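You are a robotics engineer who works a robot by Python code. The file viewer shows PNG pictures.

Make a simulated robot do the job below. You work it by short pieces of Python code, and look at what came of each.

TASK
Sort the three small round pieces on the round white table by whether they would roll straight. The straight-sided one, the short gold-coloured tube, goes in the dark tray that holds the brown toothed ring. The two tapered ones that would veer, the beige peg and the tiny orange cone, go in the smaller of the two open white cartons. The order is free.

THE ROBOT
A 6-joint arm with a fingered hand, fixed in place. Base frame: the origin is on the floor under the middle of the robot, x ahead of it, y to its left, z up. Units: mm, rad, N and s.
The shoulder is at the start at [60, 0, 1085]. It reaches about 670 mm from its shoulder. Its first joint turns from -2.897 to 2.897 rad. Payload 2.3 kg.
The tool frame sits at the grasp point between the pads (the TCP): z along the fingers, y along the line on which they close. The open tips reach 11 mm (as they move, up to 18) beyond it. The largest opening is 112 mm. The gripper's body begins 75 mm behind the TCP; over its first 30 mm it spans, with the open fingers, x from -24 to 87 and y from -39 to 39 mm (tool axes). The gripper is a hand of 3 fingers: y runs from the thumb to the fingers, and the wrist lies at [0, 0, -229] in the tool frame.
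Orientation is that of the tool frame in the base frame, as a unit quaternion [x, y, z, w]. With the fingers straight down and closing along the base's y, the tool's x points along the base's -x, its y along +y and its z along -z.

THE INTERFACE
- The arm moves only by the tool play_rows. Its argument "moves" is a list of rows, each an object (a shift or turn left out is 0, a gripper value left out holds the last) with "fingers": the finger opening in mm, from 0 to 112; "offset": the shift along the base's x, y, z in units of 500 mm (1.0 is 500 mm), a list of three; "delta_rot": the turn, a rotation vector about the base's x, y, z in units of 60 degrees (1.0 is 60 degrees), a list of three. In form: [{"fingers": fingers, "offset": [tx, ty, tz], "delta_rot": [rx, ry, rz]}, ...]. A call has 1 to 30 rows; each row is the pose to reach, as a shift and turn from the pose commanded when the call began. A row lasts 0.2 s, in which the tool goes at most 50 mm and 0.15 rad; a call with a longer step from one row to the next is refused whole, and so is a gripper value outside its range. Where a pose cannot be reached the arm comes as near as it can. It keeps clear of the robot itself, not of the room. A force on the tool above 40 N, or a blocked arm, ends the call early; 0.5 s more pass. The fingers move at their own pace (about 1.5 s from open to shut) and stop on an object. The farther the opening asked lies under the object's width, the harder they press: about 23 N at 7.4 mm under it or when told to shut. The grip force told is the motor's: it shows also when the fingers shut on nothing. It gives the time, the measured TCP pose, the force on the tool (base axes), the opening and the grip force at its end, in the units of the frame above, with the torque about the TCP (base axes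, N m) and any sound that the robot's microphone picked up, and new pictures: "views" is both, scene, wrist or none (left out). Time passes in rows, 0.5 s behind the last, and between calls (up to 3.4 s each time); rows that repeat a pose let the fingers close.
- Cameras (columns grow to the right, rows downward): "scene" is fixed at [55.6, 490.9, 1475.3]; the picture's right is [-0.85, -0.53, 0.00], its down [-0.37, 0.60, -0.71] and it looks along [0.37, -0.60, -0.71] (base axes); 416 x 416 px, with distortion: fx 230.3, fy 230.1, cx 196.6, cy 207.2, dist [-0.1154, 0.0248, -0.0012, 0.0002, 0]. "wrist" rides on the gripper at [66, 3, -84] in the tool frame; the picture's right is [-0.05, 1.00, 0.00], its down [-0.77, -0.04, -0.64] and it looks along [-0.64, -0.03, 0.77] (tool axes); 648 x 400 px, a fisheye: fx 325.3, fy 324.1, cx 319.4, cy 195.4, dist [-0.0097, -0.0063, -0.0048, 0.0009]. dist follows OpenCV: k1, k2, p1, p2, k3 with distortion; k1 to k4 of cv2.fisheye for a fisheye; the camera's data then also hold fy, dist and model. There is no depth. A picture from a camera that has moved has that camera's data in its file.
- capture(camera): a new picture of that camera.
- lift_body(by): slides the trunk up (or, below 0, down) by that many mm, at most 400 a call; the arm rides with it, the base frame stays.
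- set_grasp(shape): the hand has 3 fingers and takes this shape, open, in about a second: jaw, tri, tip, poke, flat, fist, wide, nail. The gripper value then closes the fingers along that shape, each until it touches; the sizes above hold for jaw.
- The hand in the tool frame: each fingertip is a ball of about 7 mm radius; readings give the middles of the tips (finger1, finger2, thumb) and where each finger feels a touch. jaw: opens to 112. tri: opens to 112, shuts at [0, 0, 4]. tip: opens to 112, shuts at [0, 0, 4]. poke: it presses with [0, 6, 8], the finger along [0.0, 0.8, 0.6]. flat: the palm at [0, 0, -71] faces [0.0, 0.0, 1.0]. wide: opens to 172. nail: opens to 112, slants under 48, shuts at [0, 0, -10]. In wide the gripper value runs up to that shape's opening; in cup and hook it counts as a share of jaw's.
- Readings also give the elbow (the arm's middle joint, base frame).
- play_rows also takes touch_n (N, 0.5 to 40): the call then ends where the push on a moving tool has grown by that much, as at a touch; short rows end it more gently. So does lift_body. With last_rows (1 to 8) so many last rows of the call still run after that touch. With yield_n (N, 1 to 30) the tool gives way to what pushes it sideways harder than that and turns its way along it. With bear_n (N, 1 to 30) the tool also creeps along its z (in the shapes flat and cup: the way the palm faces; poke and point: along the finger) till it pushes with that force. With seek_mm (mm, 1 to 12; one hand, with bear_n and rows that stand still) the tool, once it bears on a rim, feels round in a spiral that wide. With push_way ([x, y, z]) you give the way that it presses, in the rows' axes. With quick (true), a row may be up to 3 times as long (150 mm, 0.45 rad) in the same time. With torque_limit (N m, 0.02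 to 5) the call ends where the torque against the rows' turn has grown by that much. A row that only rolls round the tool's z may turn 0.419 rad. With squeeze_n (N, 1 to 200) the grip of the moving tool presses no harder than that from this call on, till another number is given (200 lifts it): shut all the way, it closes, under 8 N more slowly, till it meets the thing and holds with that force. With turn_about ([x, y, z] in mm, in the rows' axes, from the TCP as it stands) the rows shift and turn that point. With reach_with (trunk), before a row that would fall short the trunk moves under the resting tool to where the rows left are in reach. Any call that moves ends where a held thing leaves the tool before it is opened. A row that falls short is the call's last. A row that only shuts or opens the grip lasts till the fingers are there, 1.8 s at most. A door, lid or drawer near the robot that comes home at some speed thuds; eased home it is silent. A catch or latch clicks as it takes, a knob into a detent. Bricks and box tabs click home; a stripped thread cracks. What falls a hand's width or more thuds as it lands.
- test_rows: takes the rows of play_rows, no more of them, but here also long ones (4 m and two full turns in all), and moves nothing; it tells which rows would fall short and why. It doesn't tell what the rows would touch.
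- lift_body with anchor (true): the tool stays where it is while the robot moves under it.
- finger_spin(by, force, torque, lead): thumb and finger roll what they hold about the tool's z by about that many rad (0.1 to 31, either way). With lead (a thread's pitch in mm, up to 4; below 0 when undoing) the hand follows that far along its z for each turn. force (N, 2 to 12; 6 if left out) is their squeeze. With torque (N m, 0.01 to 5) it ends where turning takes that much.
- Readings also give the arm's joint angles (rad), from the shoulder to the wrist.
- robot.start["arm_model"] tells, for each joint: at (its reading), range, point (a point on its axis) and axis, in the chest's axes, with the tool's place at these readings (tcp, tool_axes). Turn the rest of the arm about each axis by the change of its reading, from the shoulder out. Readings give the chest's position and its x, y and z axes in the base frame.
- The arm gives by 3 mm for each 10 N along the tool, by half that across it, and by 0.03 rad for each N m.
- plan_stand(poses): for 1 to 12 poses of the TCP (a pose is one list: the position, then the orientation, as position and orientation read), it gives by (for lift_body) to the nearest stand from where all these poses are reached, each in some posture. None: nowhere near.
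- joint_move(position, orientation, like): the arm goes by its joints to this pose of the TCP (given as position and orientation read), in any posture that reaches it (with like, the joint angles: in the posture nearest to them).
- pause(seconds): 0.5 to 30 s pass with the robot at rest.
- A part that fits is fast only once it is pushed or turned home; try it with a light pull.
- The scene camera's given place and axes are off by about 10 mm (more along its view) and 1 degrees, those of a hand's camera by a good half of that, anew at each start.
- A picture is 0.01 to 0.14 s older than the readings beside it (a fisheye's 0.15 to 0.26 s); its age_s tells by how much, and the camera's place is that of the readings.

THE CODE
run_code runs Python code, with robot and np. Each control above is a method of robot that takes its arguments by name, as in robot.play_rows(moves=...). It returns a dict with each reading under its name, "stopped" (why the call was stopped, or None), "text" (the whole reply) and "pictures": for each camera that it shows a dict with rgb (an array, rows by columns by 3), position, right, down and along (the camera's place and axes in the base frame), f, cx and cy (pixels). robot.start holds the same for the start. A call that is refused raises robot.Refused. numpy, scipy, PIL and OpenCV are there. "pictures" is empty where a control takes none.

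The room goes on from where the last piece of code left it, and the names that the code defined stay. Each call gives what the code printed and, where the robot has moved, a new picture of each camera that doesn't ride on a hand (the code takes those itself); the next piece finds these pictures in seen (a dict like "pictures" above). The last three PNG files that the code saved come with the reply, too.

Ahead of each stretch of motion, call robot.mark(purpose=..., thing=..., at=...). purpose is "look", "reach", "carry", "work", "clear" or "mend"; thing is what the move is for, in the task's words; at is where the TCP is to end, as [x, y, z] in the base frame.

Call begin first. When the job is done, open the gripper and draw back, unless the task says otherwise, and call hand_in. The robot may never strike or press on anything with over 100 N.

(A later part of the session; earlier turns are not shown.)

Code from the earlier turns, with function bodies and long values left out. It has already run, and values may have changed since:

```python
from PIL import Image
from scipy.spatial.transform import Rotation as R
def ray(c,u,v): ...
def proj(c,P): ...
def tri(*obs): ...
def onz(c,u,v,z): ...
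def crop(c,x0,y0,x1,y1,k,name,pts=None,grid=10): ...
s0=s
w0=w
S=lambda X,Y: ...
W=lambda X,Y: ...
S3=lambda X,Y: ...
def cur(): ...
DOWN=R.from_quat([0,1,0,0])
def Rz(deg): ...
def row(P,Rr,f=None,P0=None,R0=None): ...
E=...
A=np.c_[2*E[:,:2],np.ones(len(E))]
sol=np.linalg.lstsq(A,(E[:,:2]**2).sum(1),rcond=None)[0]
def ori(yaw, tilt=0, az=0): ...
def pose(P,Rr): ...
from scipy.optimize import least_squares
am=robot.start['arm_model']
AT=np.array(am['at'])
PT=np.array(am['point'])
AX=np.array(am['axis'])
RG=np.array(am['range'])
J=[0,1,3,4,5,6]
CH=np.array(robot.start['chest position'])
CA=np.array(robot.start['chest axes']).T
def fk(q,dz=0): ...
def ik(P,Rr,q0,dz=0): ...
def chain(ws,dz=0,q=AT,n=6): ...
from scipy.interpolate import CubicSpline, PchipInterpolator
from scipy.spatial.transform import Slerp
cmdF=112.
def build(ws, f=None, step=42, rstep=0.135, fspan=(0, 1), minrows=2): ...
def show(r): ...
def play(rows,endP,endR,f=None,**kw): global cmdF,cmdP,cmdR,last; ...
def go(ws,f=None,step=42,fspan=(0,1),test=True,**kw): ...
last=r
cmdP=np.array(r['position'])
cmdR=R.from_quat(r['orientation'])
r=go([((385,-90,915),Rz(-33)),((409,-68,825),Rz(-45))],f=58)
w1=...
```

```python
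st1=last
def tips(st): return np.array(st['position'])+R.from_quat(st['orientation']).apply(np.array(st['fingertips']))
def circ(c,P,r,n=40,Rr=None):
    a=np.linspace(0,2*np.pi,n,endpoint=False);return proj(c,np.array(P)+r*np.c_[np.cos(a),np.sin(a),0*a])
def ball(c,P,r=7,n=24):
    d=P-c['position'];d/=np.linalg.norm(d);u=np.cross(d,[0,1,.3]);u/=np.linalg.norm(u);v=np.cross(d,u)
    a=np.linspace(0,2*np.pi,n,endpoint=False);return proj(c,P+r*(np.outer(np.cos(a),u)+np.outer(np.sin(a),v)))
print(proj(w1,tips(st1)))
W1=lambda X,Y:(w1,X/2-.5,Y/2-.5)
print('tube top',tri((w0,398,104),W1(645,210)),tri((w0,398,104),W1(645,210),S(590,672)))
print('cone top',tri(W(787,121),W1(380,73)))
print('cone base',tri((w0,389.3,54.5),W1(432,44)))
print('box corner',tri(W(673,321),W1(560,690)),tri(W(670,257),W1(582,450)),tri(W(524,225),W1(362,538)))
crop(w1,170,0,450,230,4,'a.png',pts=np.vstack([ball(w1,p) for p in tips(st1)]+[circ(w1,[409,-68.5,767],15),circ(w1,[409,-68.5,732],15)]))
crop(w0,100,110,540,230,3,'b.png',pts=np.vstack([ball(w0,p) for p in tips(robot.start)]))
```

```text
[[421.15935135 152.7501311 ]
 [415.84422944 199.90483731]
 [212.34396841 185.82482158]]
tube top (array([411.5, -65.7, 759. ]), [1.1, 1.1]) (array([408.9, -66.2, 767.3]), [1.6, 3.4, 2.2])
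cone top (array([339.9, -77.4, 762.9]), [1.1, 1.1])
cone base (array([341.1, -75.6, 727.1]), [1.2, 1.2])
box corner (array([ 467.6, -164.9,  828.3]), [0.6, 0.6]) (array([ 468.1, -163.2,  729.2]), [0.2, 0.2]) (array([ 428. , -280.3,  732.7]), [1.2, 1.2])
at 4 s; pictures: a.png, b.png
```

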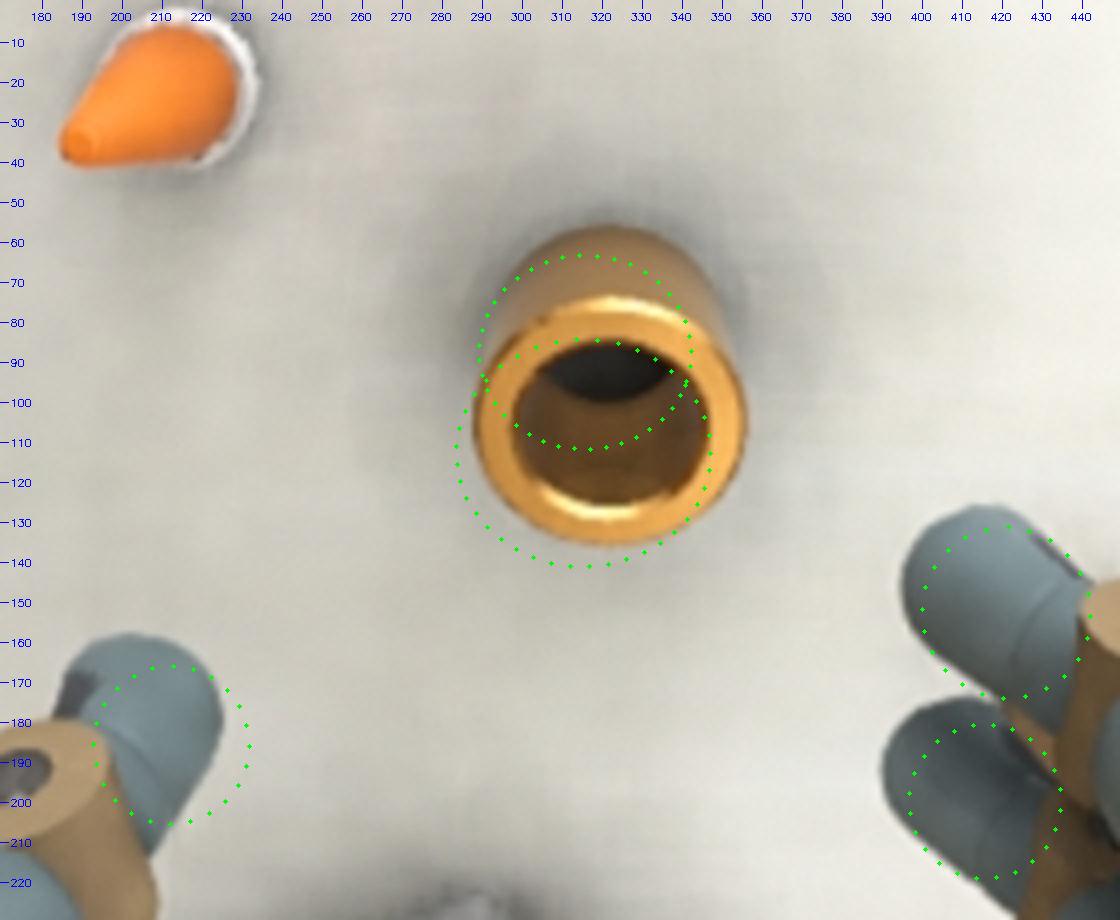

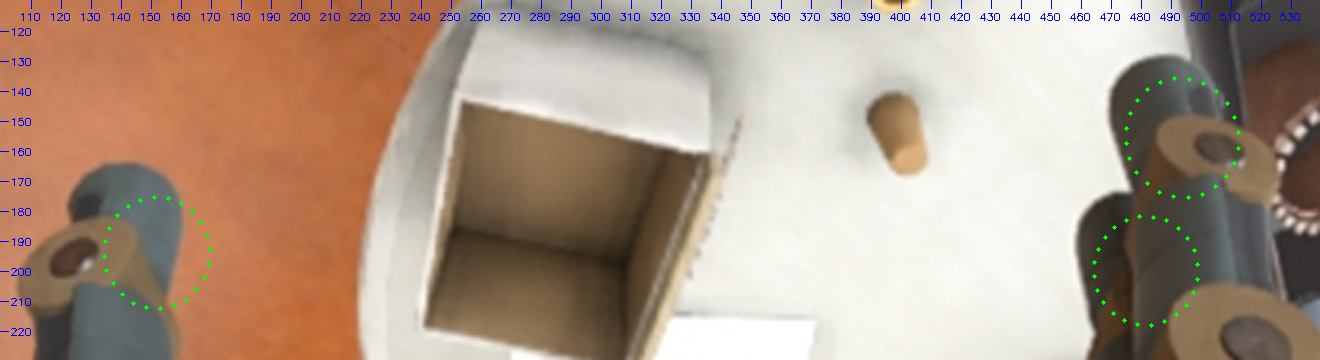

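```python
views={'s0':(s0,None),'w0':(w0,robot.start),'w1':(w1,st1)}
def corr(name,x):
    c,st=views[name];c=dict(c)
    if st is None: dp=x[6:9];dr=R.from_rotvec(x[9:12])
    else:
        Rt=R.from_quat(st['orientation']);dp=Rt.apply(x[0:3]);dr=R.from_rotvec(Rt.apply(x[3:6]))
    c['position']=c['position']+dp
    for k in('right','down','along'):c[k]=dr.apply(c[k])
    return c
h=lambda X,Y:(X/2-.5,Y/2-.5)
s9=lambda X,Y:(130+X/9-.5,140+Y/9-.5)
s3=lambda X,Y:(X/3-.5,Y/3-.5)
obs={
'tube_top':{'s0':s9(590,672),'w0':(398,104),'w1':(322,104.3)},
'tube_base':{'s0':s9(590,724),'w0':(393,95.5),'w1':(321.7,81.5)},
'cone_top':{'s0':s9(735,716),'w0':(393.5,60),'w1':(189,35.7)},
'cone_base':{'s0':s9(731,766),'w0':(389.5,54),'w1':(215.5,21)},
'peg_top':{'s0':s9(396,588),'w0':(402.3,162.8)},
'peg_base':{'s0':s9(399,664),'w0':(397,148.5)},
'boxA':{'s0':s9(597,408),'w0':(336,160.5),'w1':h(560,690)},
'boxB':{'s0':s9(772,314),'w0':(251.5,141)},
'boxC':{'s0':s9(578,183),'w0':(239.5,220)},
'boxAb':{'w0':(335.5,128.5),'w1':h(582,452)},
'boxBb':{'w0':(261.5,112),'w1':h(362,538)},
'paper':{'s0':s9(195,497),'w0':h(744,433)},
'ring':{'s0':s3(391,752),'w0':h(1090,326)},
'bolt1':{'s0':(123.5,304.7),'w0':(605.7,114)},
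'bolt2':{'s0':(121,275.3),'w0':(573.2,145.3)},
'tray1':{'s0':(170,240),'w0':(512,113)},
'card1':{'s0':(118.5,266),'w0':(563,156)},
}
known=[('w1',tips(st1)[0],(415.5,146.5),1.2),('w1',tips(st1)[1],(409.5,192.8),1.2),('w1',tips(st1)[2],(205.5,177.8),1.5),
('w0',tips(robot.start)[0],(488.5,148.5),2),('w0',tips(robot.start)[1],(476,192),2),('w0',tips(robot.start)[2],(142,182),3),
('s0',tips(robot.start)[0],(243.3,138.5),1),('s0',tips(robot.start)[1],(237.7,137),1),('s0',tips(robot.start)[2],(255.7,122.5),1)]
flat=['tube_base','cone_base','peg_base','boxAb','boxBb','paper']
vert=[('tube_top','tube_base'),('cone_top','cone_base'),('peg_top','peg_base')]
X=np.zeros(12)
def BA():
    global X,PTS,ZT
    names=list(obs)
    P0=np.array([tri(*[(corr(v,X),*uv) for v,uv in obs[n].items()])[0] for n in names])
    def f(z):
        x=z[:12];zt=z[12];P=z[13:].reshape(-1,3);cs={v:corr(v,x) for v in views};res=[x[0:3]/3.5,x[3:6]/.007,x[6:9]/8,x[9:12]/.014]
        for i,n in enumerate(names):
            for v,uv in obs[n].items(): res.append((proj(cs[v],P[i])[0]-uv)/(.7 if v[0]=='s' else 1.2))
            if n in flat: res.append([(P[i,2]-zt)/1.5])
        for a,b in vert: res.append((P[names.index(a),:2]-P[names.index(b),:2])/.7)
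        for v,p,uv,sg in known: res.append((proj(cs[v],p)[0]-uv)/sg)
        return np.concatenate(res)
    s=least_squares(f,np.r_[X,731,P0.ravel()],loss='soft_l1',x_scale=np.r_[[1]*3,[.003]*3,[1]*3,[.003]*3,np.ones(1+P0.size)])
    X=s.x[:12];ZT=s.x[12];PTS=dict(zip(names,s.x[13:].reshape(-1,3)))
    print('wrist',X[:3].round(1),np.degrees(X[3:6]).round(2),'scene',X[6:9].round(1),np.degrees(X[9:]).round(2),'table',round(ZT,1),'cost',round(s.cost,1))
    for n in names: print(n,PTS[n].round(1),{v:(proj(corr(v,X),PTS[n])[0]-uv).round(1).tolist() for v,uv in obs[n].items()})
    print([(v,(proj(corr(v,X),p)[0]-uv).round(1).tolist()) for v,p,uv,sg in known])
BA()
c=corr('w1',X)
crop(w1,170,0,450,230,4,'a.png',pts=np.vstack([ball(c,p) for p in tips(st1)]+[circ(c,PTS['tube_top'],16),circ(c,PTS['tube_base'],16),circ(c,PTS['cone_base'],10),circ(c,PTS['cone_top'],2,12)]))
```

```text
wrist [-2.3  1.8 -1. ] [-0.05 -0.12 -0.35] scene [  5.3  -3.7 -13.6] [ 0.04 -0.38 -0.13] table 733.9 cost 10.4
tube_top [412.  -63.6 766.3] {'s0': [0.1, 0.3], 'w0': [0.3, -0.4], 'w1': [0.1, 0.2]}
tube_base [412.1 -63.5 733.5] {'s0': [0.2, -0.2], 'w0': [0.9, -0.1], 'w1': [-0.2, 0.2]}
cone_top [343.4 -74.9 769.7] {'s0': [-0.1, -0.5], 'w0': [0.5, 1.0], 'w1': [0.3, -0.4]}
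cone_base [343.7 -74.4 732.8] {'s0': [-0.1, -0.1], 'w0': [-0.3, 0.5], 'w1': [-1.3, 0.1]}
peg_top [512.4 -50.4 780.2] {'s0': [-0.1, 0.3], 'w0': [0.2, 0.3]}
peg_base [512.5 -50.3 733.7] {'s0': [0.3, -0.6], 'w0': [0.1, -0.2]}
boxA [ 469.8 -161.4  831.6] {'s0': [-0.2, -0.1], 'w0': [0.1, 0.0], 'w1': [-0.1, -0.1]}
boxB [ 435.8 -277.9  824.6] {'s0': [0.1, 0.1], 'w0': [0.0, 0.2]}
boxC [ 582.1 -323.5  829.1] {'s0': [-0.1, -0.1], 'w0': [0.0, -0.2]}
boxAb [ 470.5 -160.1  734.7] {'w0': [-1.3, 0.2], 'w1': [0.2, -0.6]}
boxBb [ 431.6 -277.7  734.7] {'w0': [-0.7, -0.7], 'w1': [0.6, -0.2]}
paper [673.6 -87.2 734.1] {'s0': [-0.0, 0.3], 'w0': [-0.2, 0.1]}
ring [499.8 225.7 798.5] {'s0': [-0.0, -0.0], 'w0': [0.0, -0.1]}
bolt1 [393.5 377.9 778. ] {'s0': [-0.2, -0.1], 'w0': [0.0, -0.4]}
bolt2 [470.6 308.5 778. ] {'s0': [-0.2, -0.2], 'w0': [0.0, -0.6]}
tray1 [404.8 117.1 800.9] {'s0': [0.1, 0.0], 'w0': [-0.0, 0.1]}
card1 [498.  288.6 780.8] {'s0': [0.3, 0.3], 'w0': [-0.0, 0.9]}
[('w1', [-0.7, -1.6]), ('w1', [0.4, 0.3]), ('w1', [-0.1, 0.2]), ('w0', [-0.0, -0.0]), ('w0', [0.6, 1.7]), ('w0', [3.5, 4.3]), ('s0', [0.4, 0.5]), ('s0', [-0.2, 0.2]), ('s0', [-0.3, 0.2])]
at 4 s; pictures: a.png
```

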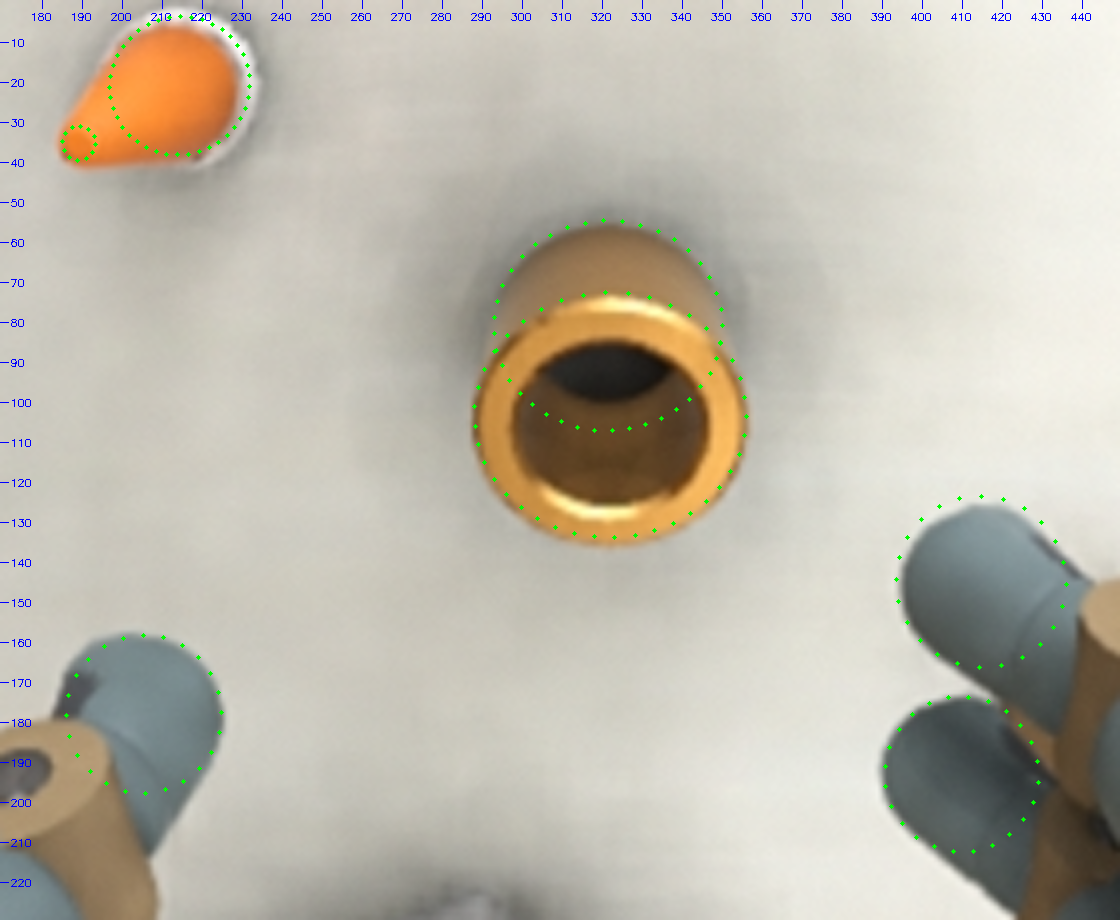

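```python
robot.mark(purpose='reach',thing='short gold-coloured tube',at=[412,-63.5,755])
r=go([((411.5,-63.5,785),Rz(-45)),((411.5,-63.5,755.5),Rz(-45))],step=30)
if r and not r['stopped']:
    r=play([row(cmdP,cmdR,20)],cmdP,cmdR,f=20,squeeze_n=12)
def snap(name,save='w.png'):
    c=robot.capture(camera='wrist')['pictures']['wrist'];views[name]=(c,last)
    Image.fromarray(c['rgb']).resize((1296,800),Image.LANCZOS).save(save);return c
w2=snap('w2')
```

```text
4 rows
{'stopped': None, 'time': 5.4, 'position': [411.7, -64.0, 754.7], 'orientation': [0.381, 0.925, 0.002, 0.0], 'wrist_force': [0.0, -0.8, -0.9], 'opening': 57.6, 'gripper_force': 0.0, 'fingertips': [[10.3, 34.5, 4.0], [-9.7, 35.3, 3.7], [0.1, -37.0, 3.9]], 'joint angles': [0.183, 0.927, 0.0, 1.532, -0.199, 0.796, -1.185], 'chest position': [0.2, 0.1, 1015.1]}
["joints allow a turn about the tool's z of: [4.189, -1.745]"]
{'stopped': None, 'time': 7.0, 'position': [411.6, -64.2, 754.7], 'orientation': [0.381, 0.925, 0.002, 0.001], 'wrist_force': [-0.2, -0.3, -0.5], 'opening': 27.0, 'gripper_force': 12.0, 'fingertips': [[10.4, 19.3, 4.3], [-10.2, 20.2, 3.5], [0.4, -19.3, 3.2]], 'joint angles': [0.183, 0.925, 0.0, 1.534, -0.199, 0.792, -1.185], 'chest position': [0.2, 0.1, 1015.1]}
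['mean force: [-0.38, 0.06, 0.09]', 'touch: [[6.6, 15.2, 4.0], [-6.7, 15.9, 4.3], [0.7, -14.0, 3.5]]', "joints allow a turn about the tool's z of: [4.189, -1.745]"]
at 7 s; pictures: scene, w.png
```

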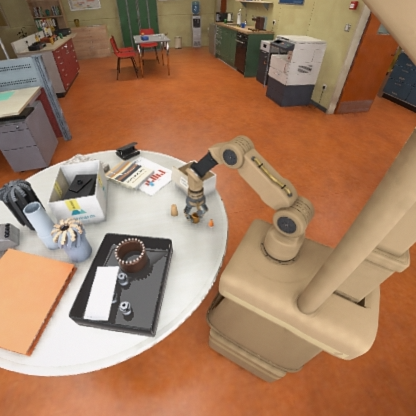

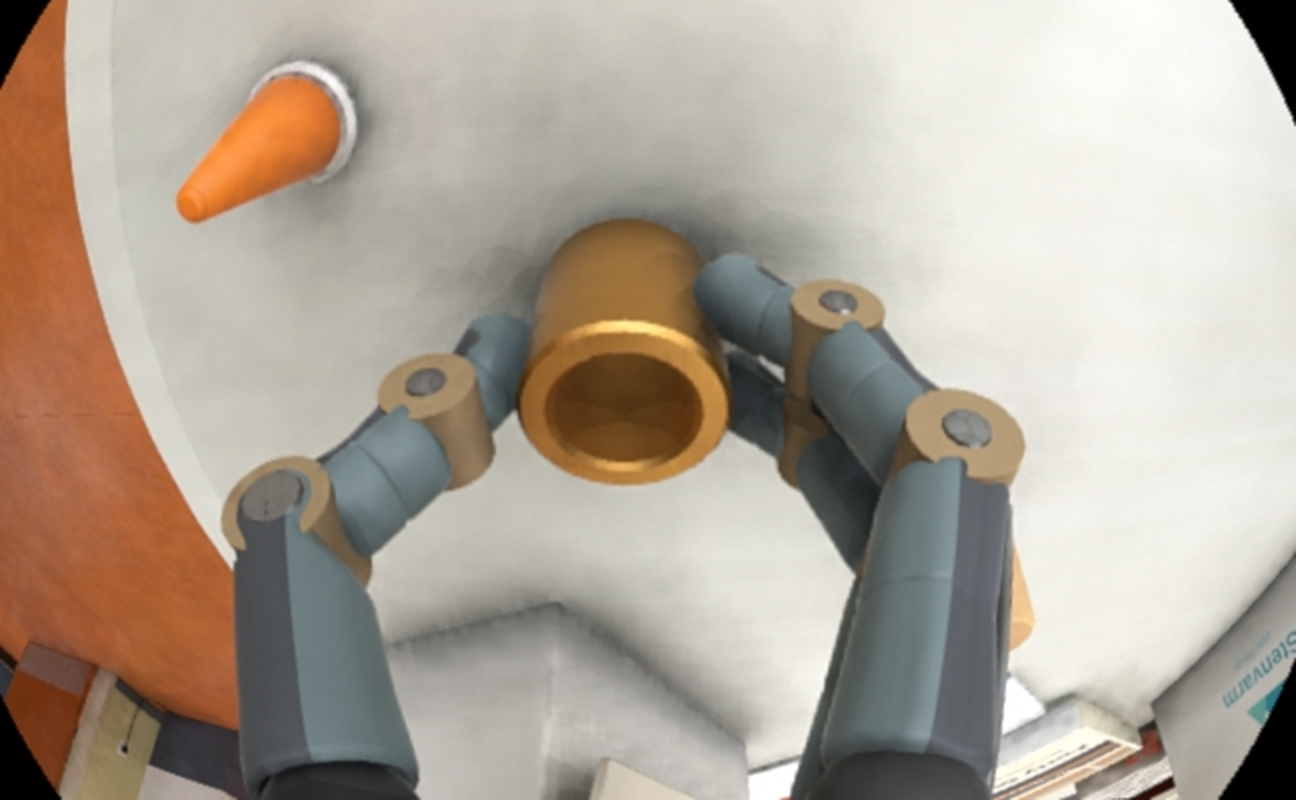

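```python
robot.mark(purpose='carry',thing='short gold-coloured tube',at=[390,272,758])
r=go([((411,-60,810),Rz(-47)),((405,30,862),Rz(-68)),((394,195,862),Rz(-105)),((390,270,812),Rz(-122))])
w3=snap('w3')
```

```text
13 rows
{'stopped': None, 'time': 10.0, 'position': [392.2, 271.6, 811.9], 'orientation': [0.875, 0.485, 0.0, 0.003], 'wrist_force': [0.5, 0.7, -1.4], 'opening': 26.4, 'gripper_force': 11.7, 'fingertips': [[10.4, 19.3, 4.3], [-10.2, 20.2, 3.5], [0.4, -19.3, 3.2]], 'joint angles': [-0.684, 1.115, 0.0, 0.815, -0.415, 1.431, 0.833], 'chest position': [-0.8, 2.8, 1013.5]}
['touch: [[6.4, 15.5, 3.7], [-7.7, 16.2, 4.2], [0.3, -13.5, 3.8]]', "joints allow a turn about the tool's z of: [2.094, -3.84]"]
at 10 s; pictures: scene, w.png
```

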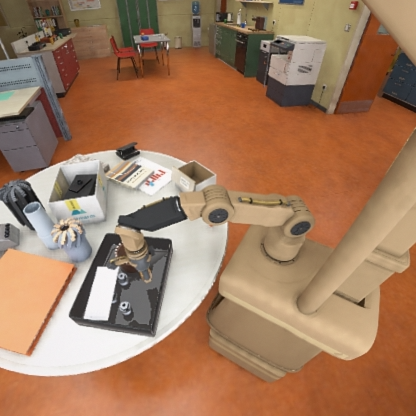

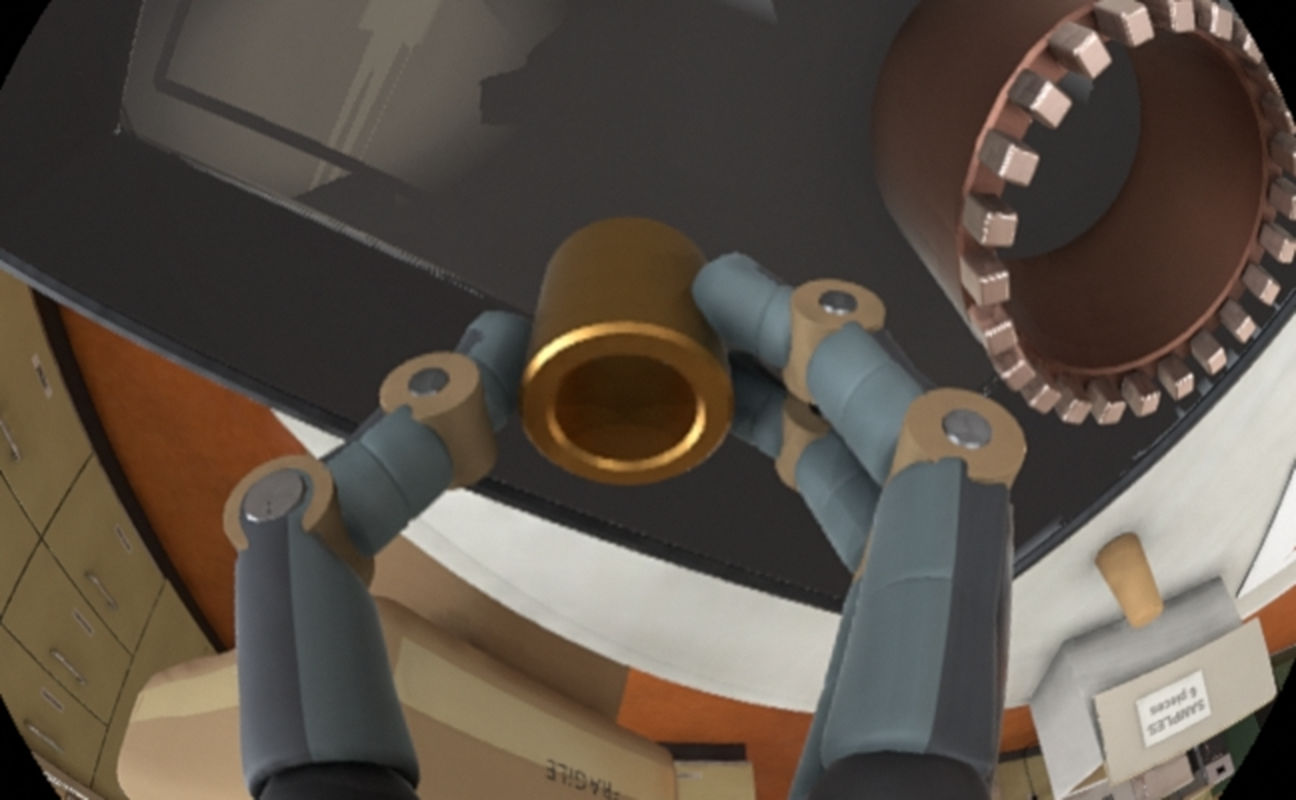

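```python
c=corr('w3',X)
print('wall rim',[onz(c,*h(a,b),801) for a,b in[(0,255),(300,412),(560,525),(830,606)]])
print('wall foot',[onz(c,*h(a,b),738) for a,b in[(122,130),(300,205),(480,295)]])
print('ring teeth',[onz(c,*h(a,b),798) for a,b in[(995,228),(1012,162),(990,285),(1108,408),(1283,200)]])
print('ring foot',[onz(c,*h(a,b),738) for a,b in[(875,110),(885,190),(905,20)]])
crop(w3,0,0,648,400,2,'a.png',grid=50,pts=np.vstack([circ(c,[*PTS['ring'][:2],798],46),circ(c,[*PTS['ring'][:2],738],44),circ(c,[390,272,738],16),circ(c,PTS['peg_top'],10,12),circ(c,PTS['peg_base'],14,12)]))
```

```text
wall rim [array([285.6, 378.5, 801. ]), array([323.8, 293.7, 801. ]), array([348.5, 234.4, 801. ]), array([386.1, 159.7, 801. ])]
wall foot [array([287.3, 387. , 738. ]), array([317.5, 324.4, 738. ]), array([340.2, 269.4, 738. ])]
ring teeth [array([459.5, 250.5, 798. ]), array([466.9, 261.3, 798. ]), array([454.8, 239.1, 798. ]), array([477.4, 184.8, 798. ]), array([544. , 217.3, 798. ])]
ring foot [array([458.4, 256.5, 738. ]), array([451.2, 234.5, 738. ]), array([476.6, 274.3, 738. ])]
at 10 s; pictures: a.png
```

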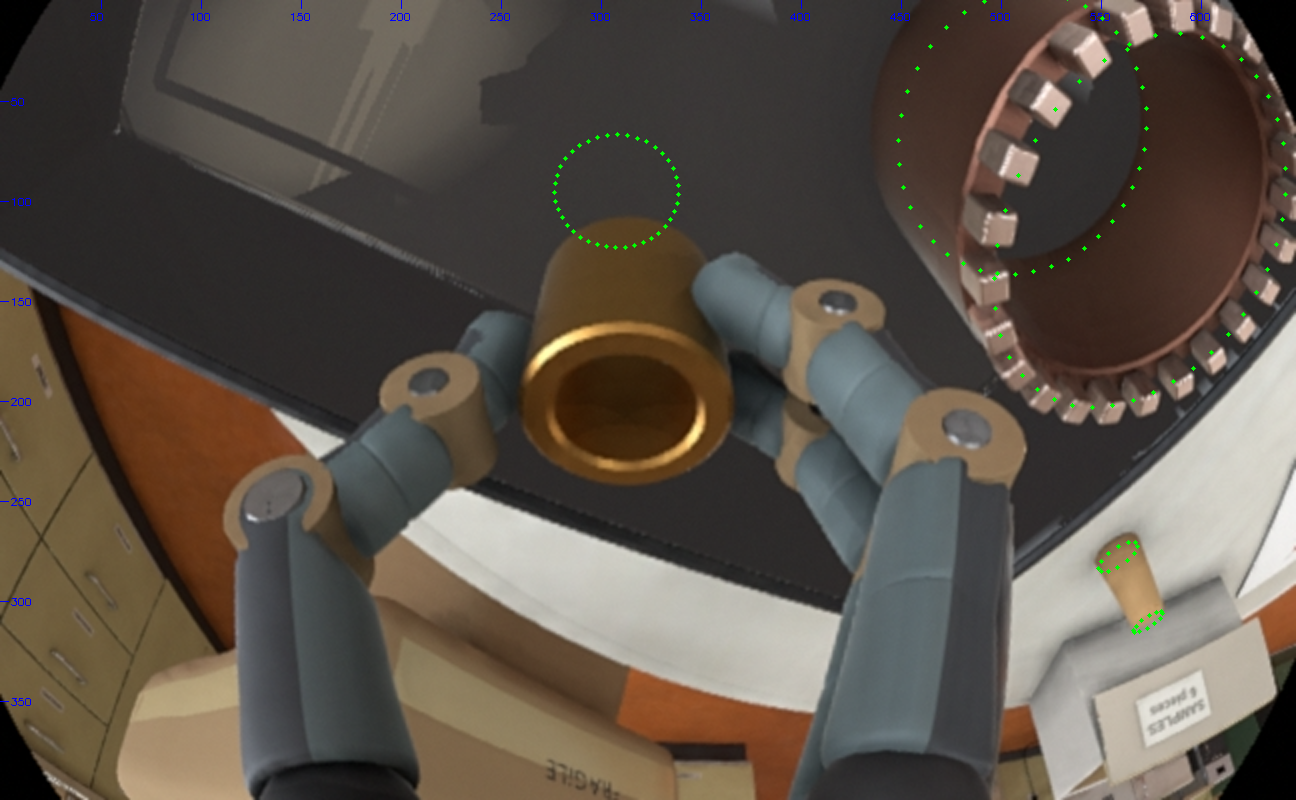

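```python
robot.mark(purpose='carry',thing='short gold-coloured tube',at=[390,275,758])
r=go([((390,275,770),Rz(-146))],step=25)
def down_touch(dist,touch=3,stepmm=4,d=(0,0,-1)):
    n=int(np.ceil(dist/stepmm));d=np.array(d,float)
    P0=cmdP.copy()
    rows=[row(P0+d*dist*(i+1)/n,cmdR) for i in range(n)]
    return play(rows,P0+d*dist,cmdR,touch_n=touch)
if r and not r['stopped']:
    r=down_touch(18,touch=2.5,stepmm=3)
w4=snap('w4')
```

```text
5 rows
{'stopped': None, 'time': 11.4, 'position': [390.2, 274.8, 767.5], 'orientation': [0.956, 0.294, 0.002, 0.001], 'wrist_force': [0.5, 0.4, -1.5], 'opening': 26.4, 'gripper_force': 12.0, 'fingertips': [[10.4, 19.3, 4.3], [-10.2, 20.2, 3.5], [0.4, -19.3, 3.2]], 'joint angles': [-0.691, 1.222, 0.0, 0.806, -0.368, 1.307, 1.302], 'chest position': [-0.8, 2.8, 1013.5]}
['touch: [[6.9, 15.3, 3.6], [-8.1, 15.2, 4.4], [0.1, -14.1, 2.4]]', "joints allow a turn about the tool's z of: [1.571, -4.189]"]
{'stopped': "stopped in row 5: the force on the tool changed by as much as was asked; the commanded pose now lies on the row's line, as far along as the tool got", 'time': 12.9, 'position': [390.4, 274.0, 759.9], 'orientation': [0.956, 0.295, 0.002, 0.001], 'wrist_force': [-0.2, 0.0, -0.6], 'opening': 26.5, 'gripper_force': 11.9, 'fingertips': [[10.4, 19.3, 4.3], [-10.2, 20.2, 3.5], [0.4, -19.3, 3.2]], 'joint angles': [-0.689, 1.243, 0.0, 0.81, -0.358, 1.278, 1.309], 'chest position': [-0.9, 2.8, 1013.5]}
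['touch: [[6.4, 15.9, 4.4], [-8.0, 15.8, 5.0], [-0.2, -13.7, 3.1]]', "joints allow a turn about the tool's z of: [1.571, -4.189]", "stopped in row 5: the force on the tool changed by as much as was asked; the commanded pose now lies on the row's line, as far along as the tool got"]
at 13 s; pictures: scene, w.png
```

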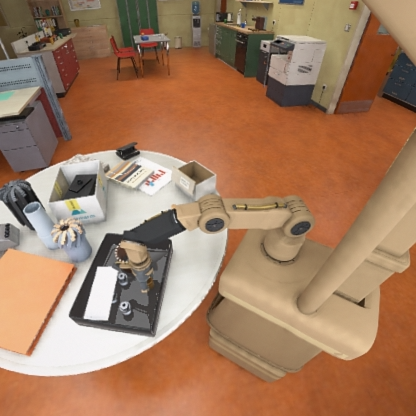

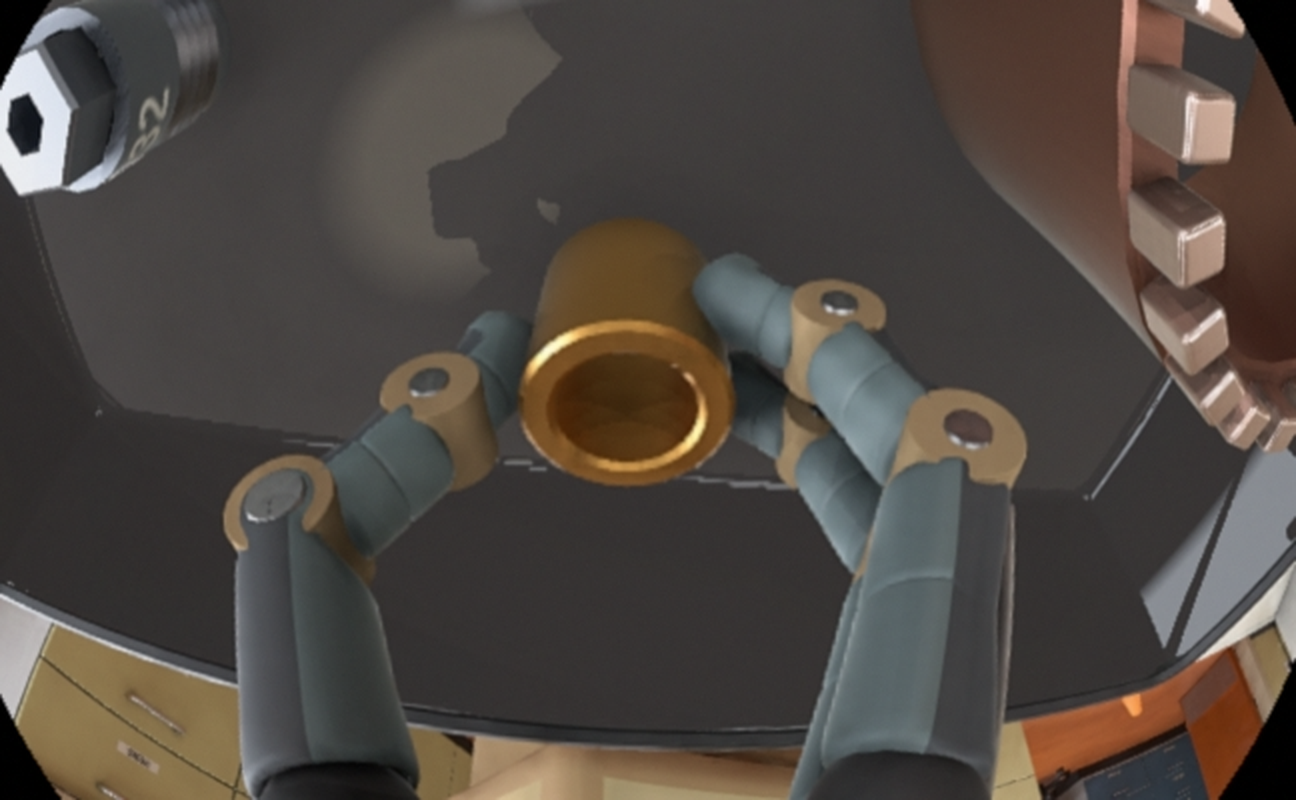

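```python
def toolpt(name,uv,x):
    c=corr(name,X);st=views[name][1];o,d=ray(c,*uv);Rt=R.from_quat(st['orientation'])
    o=Rt.inv().apply(o-st['position']);d=Rt.inv().apply(d)
    return (o+d*(x-o[0])/d[0]).round(1)
print('open 26: f knuckle',toolpt('w4',h(967,428),18),toolpt('w4',h(1026,450),18),'f dist',toolpt('w4',h(838,302),17),'thumb',toolpt('w4',h(275,495),8),toolpt('w4',h(224,515),8),toolpt('w4',h(428,381),7))
print('   f base',toolpt('w4',h(995,770),12),'th base',toolpt('w4',h(243,770),2))
print('open 58: f knuckle',toolpt('w1',h(1027,447),18),toolpt('w1',h(1083,465),18),'thumb',toolpt('w1',h(222,513),8),toolpt('w1',h(176,530),8))
print('open 112: f knuckle',toolpt('w0',h(1038,450),18),toolpt('w0',h(1092,465),18),'thumb',toolpt('w0',h(233,508),8),toolpt('w0',h(187,525),8))
c0=corr('w0',X);cs=corr('s0',X);c1=corr('w1',X);c3=corr('w3',X)
for z in (826,830):
    print(z,'inner rim',[onz(c0,*uv,z) for uv in[(335,161.5),(253.5,143),(241,218.5),(308,233)]])
print('inner floor',[onz(c0,*uv,737) for uv in[(250.5,185),(308,197)]])
print('lid top near',tri((c1,*h(560,748)),(cs,*s9(588,375)),(c3,*h(1112,785))),tri((c1,*h(560,748)),(cs,*s9(588,375)),(c0,340,167)))
print('lid bottom near',tri((c1,*h(626,545)),(c3,*h(1095,695))),tri((c1,*h(626,545)),(c0,347,147)))
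print('lid top far',tri((c3,*h(1276,695)),(cs,*s9(385,237))),tri((c3,*h(1276,695)),(c0,311,243)))
crop(w3,500,250,648,400,6,'a.png')
crop(w1,160,210,420,400,4,'b.png')
```

```text
open 26: f knuckle [ 18.   41.1 -34.1] [ 18.   47.5 -38.3] f dist [17.  32.5 -5.6] thumb [  8.  -45.7 -32.9] [  8.  -53.  -36.9] [  7.  -29.2  -8. ]
   f base [ 12.   34.1 -71.2] th base [  2.  -40.5 -69.4]
open 58: f knuckle [ 18.   45.8 -41.1] [ 18.   52.1 -44.5] thumb [  8.  -51.2 -39.6] [  8.  -58.1 -43.1]
open 112: f knuckle [ 18.   47.6 -38.8] [ 18.   54.1 -41.9] thumb [  8.  -52.  -35.7] [  8.  -58.9 -39.2]
826 inner rim [array([ 475.1, -162.7,  826. ]), array([ 438.1, -275.1,  826. ]), array([ 582. , -321.5,  826. ]), array([ 620.7, -210.9,  826. ])]
830 inner rim [array([ 472.4, -162.9,  830. ]), array([ 435.8, -274.1,  830. ]), array([ 578.2, -320. ,  830. ]), array([ 616.5, -210.5,  830. ])]
inner floor [array([ 579.9, -319. ,  737. ]), array([ 614.2, -212.6,  737. ])]
lid top near (array([ 473.2, -163.1,  848. ]), [0.9, 1.4, 1.0]) (array([ 469.1, -157.3,  851.7]), [1.0, 2.6, 1.7])
lid bottom near (array([ 478.5, -144.2,  782.8]), [0.8, 0.8]) (array([ 476.9, -142.5,  785. ]), [0.5, 0.5])
lid top far (array([ 623.8, -205. ,  848.3]), [0.1, 0.1]) (array([ 623.4, -205.4,  847.8]), [0.6, 0.6])
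at 13 s; pictures: a.png, b.png
```

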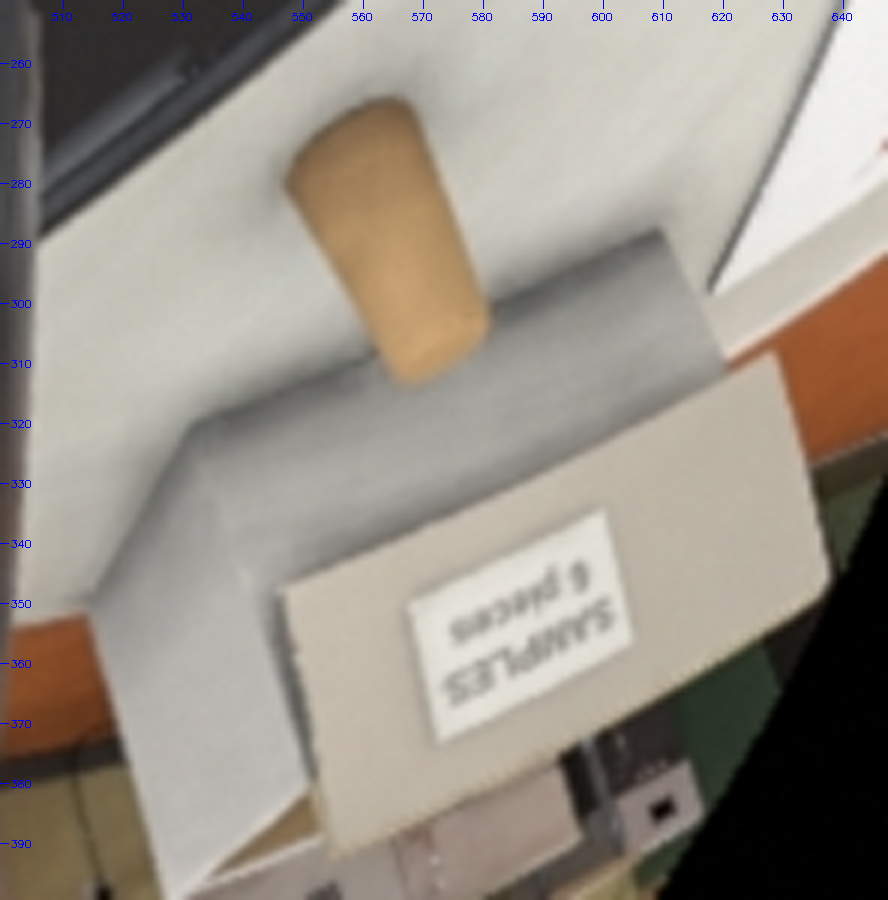

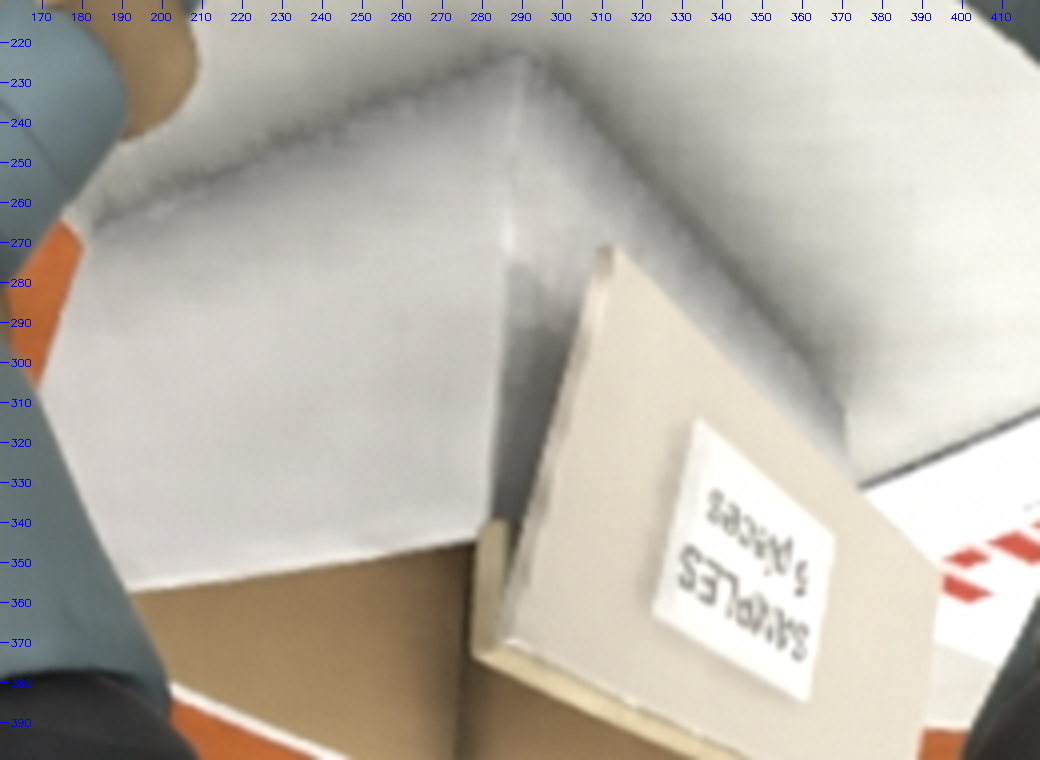

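```python
from scipy.optimize import differential_evolution
def handmodel(op):
    a=op/2+7;k=np.interp(op,[8,26,58],[-3,0,4.7]);kz=np.interp(op,[8,26,58],[-30,-34,-41]);S=[]
    def seg(p,q,r,n=5):
        for t in np.linspace(0,1,n):S.append([*(np.array(p)*(1-t)+np.array(q)*t),r])
    for x in(10,-10):
        seg((x,a,4),(x,a+12.5,-6),7.5,3);seg((x,a+12.5,-6),(x,41+k,kz),8);seg((x,41+k,kz),(x,28,-72),8.5,6)
    seg((0,-a,4),(0,-a-10,-8),7.5,3);seg((0,-a-10,-8),(0,-44.5-k,kz),8);seg((0,-44.5-k,kz),(0,-32,-72),8.5,6)
    for z in np.linspace(-79,-116,7):
        for x in(-20,0,20):
            for y in(-35,-18,0,18,35):
                if abs(x)==20 or abs(y)==35:S.append([x,y,z,4])
    for z in np.linspace(-125,-230,10):S.append([0,0,z,34])
    for z in(-78,-90,-103):
        for x in(52,68,84):
            for y in(-15,3,21):S.append([x,y,z,3])
    for x in(28,36,44):S.append([x,0,-100,10])
    return np.array(S)
BO=np.array([454,-218.5]);BA_=np.radians(-18.2);BW=58;BL=150;RIM=830
def tobox(P):
    U=np.array([np.cos(BA_),np.sin(BA_)]);V=np.array([-U[1],U[0]]);d=P[...,:2]-BO
    return np.stack([d@U,d@V,P[...,2]],-1)
def frombox(u,v,z):
    U=np.array([np.cos(BA_),np.sin(BA_)]);V=np.array([-U[1],U[0]]);return np.r_[BO+u*U+v*V,z]
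def clear(P,Rr,H,detail=False):
    Q=tobox(P+Rr.apply(H[:,:3]));out=[]
    for lo,hi in[((-3,-BW-3,700),(0,BW+3,RIM)),((BL,-BW-3,700),(BL+3,BW+3,RIM)),((-3,-BW-3,700),(BL+3,-BW,RIM)),((-3,BW,700),(BL+3,BW+10,849))]:
        d=np.maximum(np.array(lo)-Q,Q-np.array(hi));sd=np.linalg.norm(np.maximum(d,0),axis=1)+np.minimum(d.max(1),0)-H[:,3];out.append(sd.min())
    return np.round(out,1) if detail else min(out)
def reach(P,Rr): return np.linalg.norm(P+Rr.apply([0,0,-229])-[60.5,0,1014.5])
for nm,op,z,ur in[('cone',28,754.5,(60,125)),('peg',42,768,(50,125))]:
    H=handmodel(op)
    for yr in[(-203,-193),(-190,-160),(-160,-130),(-130,-90),(-240,-205),(-290,-240)]:
        def f(x):
            P=frombox(x[0],x[1],z);Rr=ori(x[2],x[3],x[4]);return -clear(P,Rr,H)+max(0,reach(P,Rr)-434)+0.05*x[3]
        s=differential_evolution(f,[ur,(-30,30),yr,(10,36),(-60,10)],seed=1,maxiter=40,popsize=12,polish=False)
        x=s.x;P=frombox(x[0],x[1],z);Rr=ori(*x[2:]);print(nm,yr,x.round(1),clear(P,Rr,H,True),round(reach(P,Rr)))
```

```text
cone (-203, -193) [  60.8   -7.7 -199.2   21.7  -46.4] [ 8.  38.1  7.1  7.1] 434
cone (-190, -160) [ 109.     2.1 -170.1   35.8  -14.5] [ 9.3 15.8  9.   9. ] 434
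cone (-160, -130) [ 106.    -4.9 -159.6   35.7  -12.5] [ 3.9 15.7  3.8  4. ] 434
cone (-130, -90) [  82.5    2.5 -108.2   26.6  -18.9] [ 1.  32.2 36.9 -0.1] 433
cone (-240, -205) [ 112.3    0.4 -232.2   35.9  -20.3] [10.8 18.2 10.7 10.9] 434
cone (-290, -240) [ 112.1   -1.2 -240.6   35.7  -23.9] [ 9.3 16.2  9.3  9.3] 434
peg (-203, -193) [  50.    -5.6 -198.8   17.9  -37.9] [ 5.6 51.6  4.6  4.6] 432
peg (-190, -160) [ 100.9    4.3 -160.1   33.   -10.4] [10.5 16.1 10.5 10.6] 434
peg (-160, -130) [ 103.9    4.7 -159.7   34.2   -9.8] [10.7 13.3 10.6 10.6] 434
peg (-130, -90) [  88.5  -28.5 -112.    31.5  -12.6] [ 3.2 21.6  2.7  2.6] 433
peg (-240, -205) [ 108.3    2.7 -239.9   34.3  -16.6] [12.5 16.6 12.7 12.5] 434
peg (-290, -240) [ 1.102e+02 -2.000e-01 -2.448e+02  3.440e+01 -2.100e+01] [13.  13.1 13.1 13. ] 434
at 13 s; pictures: none, as the robot has not moved
```

```python
def pathclear(P,Rr,H,du,dv,hh=120,n=7):
    U=np.array([np.cos(BA_),np.sin(BA_),0]);V=np.array([-U[1],U[0],0])
    E=du*U+dv*V+[0,0,hh]
    return min(clear(P+E*t,Rr,H) for t in np.linspace(0,1,n)),max(reach(P+E*t,Rr) for t in(0,1))
for nm,op,z,us in[('cone',26,755,(70,85,100,115,122)),('peg',38,770,(60,72,84,100,118))]:
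    H=handmodel(op)
    for u in us:
        for yr in[(-205,-190),(-255,-215)]:
            def f(x):
                P=frombox(u,x[0],z);Rr=ori(x[1],x[2],x[3]);c_,r_=pathclear(P,Rr,H,x[4],x[5],n=5);return -c_+max(0,r_-435)+0.05*x[2]
            s=differential_evolution(f,[(-20,20),yr,(12,38),(-40,-10),(-70,0),(-15,15)],seed=1,maxiter=25,popsize=8,polish=False)
            x=s.x;P=frombox(u,x[0],z);Rr=ori(*x[1:4]);print(nm,u,x.round(1),clear(P,Rr,H,True),np.round(pathclear(P,Rr,H,x[4],x[5]),1))
```

```text
cone 70 [  -6.7 -199.9   23.6  -39.6  -25.4   -0. ] [12.  37.1  7.2  7.2] [  7.2 433.5]
cone 70 [  -5.  -215.3   23.   -39.3  -36.     4.8] [ 4.8 38.8  7.5  4.9] [  4.8 435.1]
cone 85 [-6.900e+00 -2.005e+02  2.750e+01 -3.780e+01 -5.580e+01 -1.000e-01] [13.2 33.8  7.3  7.2] [  7.2 434.9]
cone 85 [  -2.5 -220.3   26.6  -27.5  -39.2    0.7] [ 7.7 38.3  7.8  8.1] [  7.7 435. ]
cone 100 [-7.200e+00 -2.008e+02  3.200e+01 -3.600e+01 -1.200e+00 -2.000e-01] [14.2 32.8  7.3  7.3] [  7.3 435. ]
cone 100 [  -1.8 -227.7   31.3  -25.   -29.6    3.5] [ 8.7 31.7  9.   8.8] [  8.7 434.9]
cone 115 [-7.400e+00 -2.018e+02  3.740e+01 -3.420e+01 -5.910e+01  1.000e-01] [14.6 19.2  7.3  7.3] [  7.3 433.8]
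cone 115 [   0.9 -233.5   36.6  -19.5  -16.4    0.4] [12.5 15.8 11.4 11.4] [ 11.4 434.9]
cone 122 [-5.000e+00 -2.008e+02  3.800e+01 -2.740e+01 -4.500e+01 -1.000e-01] [16.9 11.5  6.9  6.9] [  6.9 437.4]
cone 122 [  -0.6 -228.5   38.   -22.   -47.2    2.7] [16.2  9.8  9.7  9.6] [  9.1 437.4]
peg 60 [  -6.4 -199.6   20.9  -39.4  -53.9   -2.3] [12.5 50.3  5.4  5.3] [  5.1 431.5]
peg 60 [  -5.1 -215.3   20.2  -40.   -12.8   -2. ] [ 6.4 51.4  5.6  5.7] [  5.3 434. ]
peg 72 [  -7.1 -199.9   23.8  -39.4  -35.9   -1.1] [19.8 47.3  5.5  5.4] [  5.3 433.3]
peg 72 [  -3.9 -225.6   22.8  -35.5  -47.2   -1.7] [ 7.2 52.1  7.3  7.4] [  7. 435.]
peg 84 [  -7.3 -199.9   27.2  -38.2  -31.3   -0.3] [25.3 46.4  5.5  5.4] [  5.4 433.2]
peg 84 [  -0.9 -232.7   25.9  -25.6  -28.3    1.4] [ 9.6 42.7  9.6  9.8] [  9.6 434.6]
peg 100 [  -7.4 -200.8   32.   -35.2  -50.     0. ] [24.8 34.   5.5  5.5] [  5.5 432.6]
peg 100 [ 2.000e-01 -2.422e+02  3.080e+01 -2.080e+01 -5.540e+01  0.000e+00] [12.7 24.4 12.7 12.7] [ 12.7 434.9]
peg 118 [-7.200e+00 -2.005e+02  3.740e+01 -3.250e+01 -3.130e+01  1.000e-01] [25.3 16.2  5.4  5.4] [  5.4 433.6]
peg 118 [ 1.300e+00 -2.335e+02  3.680e+01 -1.920e+01 -5.530e+01  1.000e-01] [18.2 10.  10.4 10. ] [ 10.  434.9]
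at 13 s; pictures: none, as the robot has not moved
```

```python
Rpeg=ori(-213,22,-8)
q=np.array(last['joint angles'])
chain([((392,270,850),Rz(-152)),((470,60,865),ori(-190,12,0)),((500,-48,825),Rpeg),((512.5,-50.3,766),Rpeg),((505,-60,880),ori(-220,25,-12)),(frombox(70,0,890),ori(-238,35,-20)),(frombox(112,0,770),ori(-238,35,-20))],-70,q)
robot.mark(purpose='clear',thing='short gold-coloured tube',at=[391,272,835])
r=play([row(cmdP,cmdR,52)],cmdP,cmdR,f=52)
r=go([((391,272,830),Rz(-149))],step=32)
w5=snap('w5','w5.png')
```

```text
[392. 270. 850.] [-0.68  1.08  0.    0.71 -0.48  1.61  1.28] 0.0 0.0
[470.  60. 865.] [-0.16  0.7   0.    1.4  -0.3   0.97  1.68] 0.0 0.0
[500. -48. 825.] [ 0.1   0.77  0.    1.54 -0.17  0.52  1.94] 0.0 0.0
[512.5 -50.3 766. ] [ 0.1   0.99  0.    1.43 -0.14  0.4   1.98] 0.0 0.0
[505. -60. 880.] [ 0.11  0.64  0.    1.52 -0.24  0.63  2.05] 0.0 0.0
[ 520.49804361 -240.3634443   890.        ] [0.52 0.83 0.   1.22 0.06 0.58 1.76] 0.0 0.0
[ 560.39686977 -253.48151087  770.        ] [0.5  1.38 0.   0.67 0.04 0.57 1.8 ] 0.0 0.0
{'stopped': None, 'time': 14.4, 'position': [391.8, 274.6, 759.8], 'orientation': [0.956, 0.295, 0.002, 0.001], 'wrist_force': [0.5, 0.0, 0.2], 'opening': 51.3, 'gripper_force': 0.1, 'fingertips': [[9.6, 32.2, 4.4], [-9.1, 31.9, 5.5], [0.3, -33.0, 3.8]], 'joint angles': [-0.691, 1.25, 0.0, 0.798, -0.361, 1.285, 1.309], 'chest position': [-0.9, 2.7, 1013.5]}
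['mean force: [0.09, 0.0, 0.56]', "joints allow a turn about the tool's z of: [1.571, -4.189]"]
4 rows
{'stopped': None, 'time': 15.6, 'position': [389.4, 275.4, 828.2], 'orientation': [0.964, 0.265, 0.0, -0.001], 'wrist_force': [0.2, 1.0, 0.5], 'opening': 51.6, 'gripper_force': 0.2, 'fingertips': [[9.6, 32.2, 4.4], [-10.4, 32.8, 4.8], [0.3, -33.0, 3.8]], 'joint angles': [-0.688, 1.1, 0.0, 0.77, -0.436, 1.51, 1.281], 'chest position': [-1.0, 2.6, 1013.5]}
["joints allow a turn about the tool's z of: [1.745, -4.189]"]
at 16 s; pictures: scene, w5.png
```

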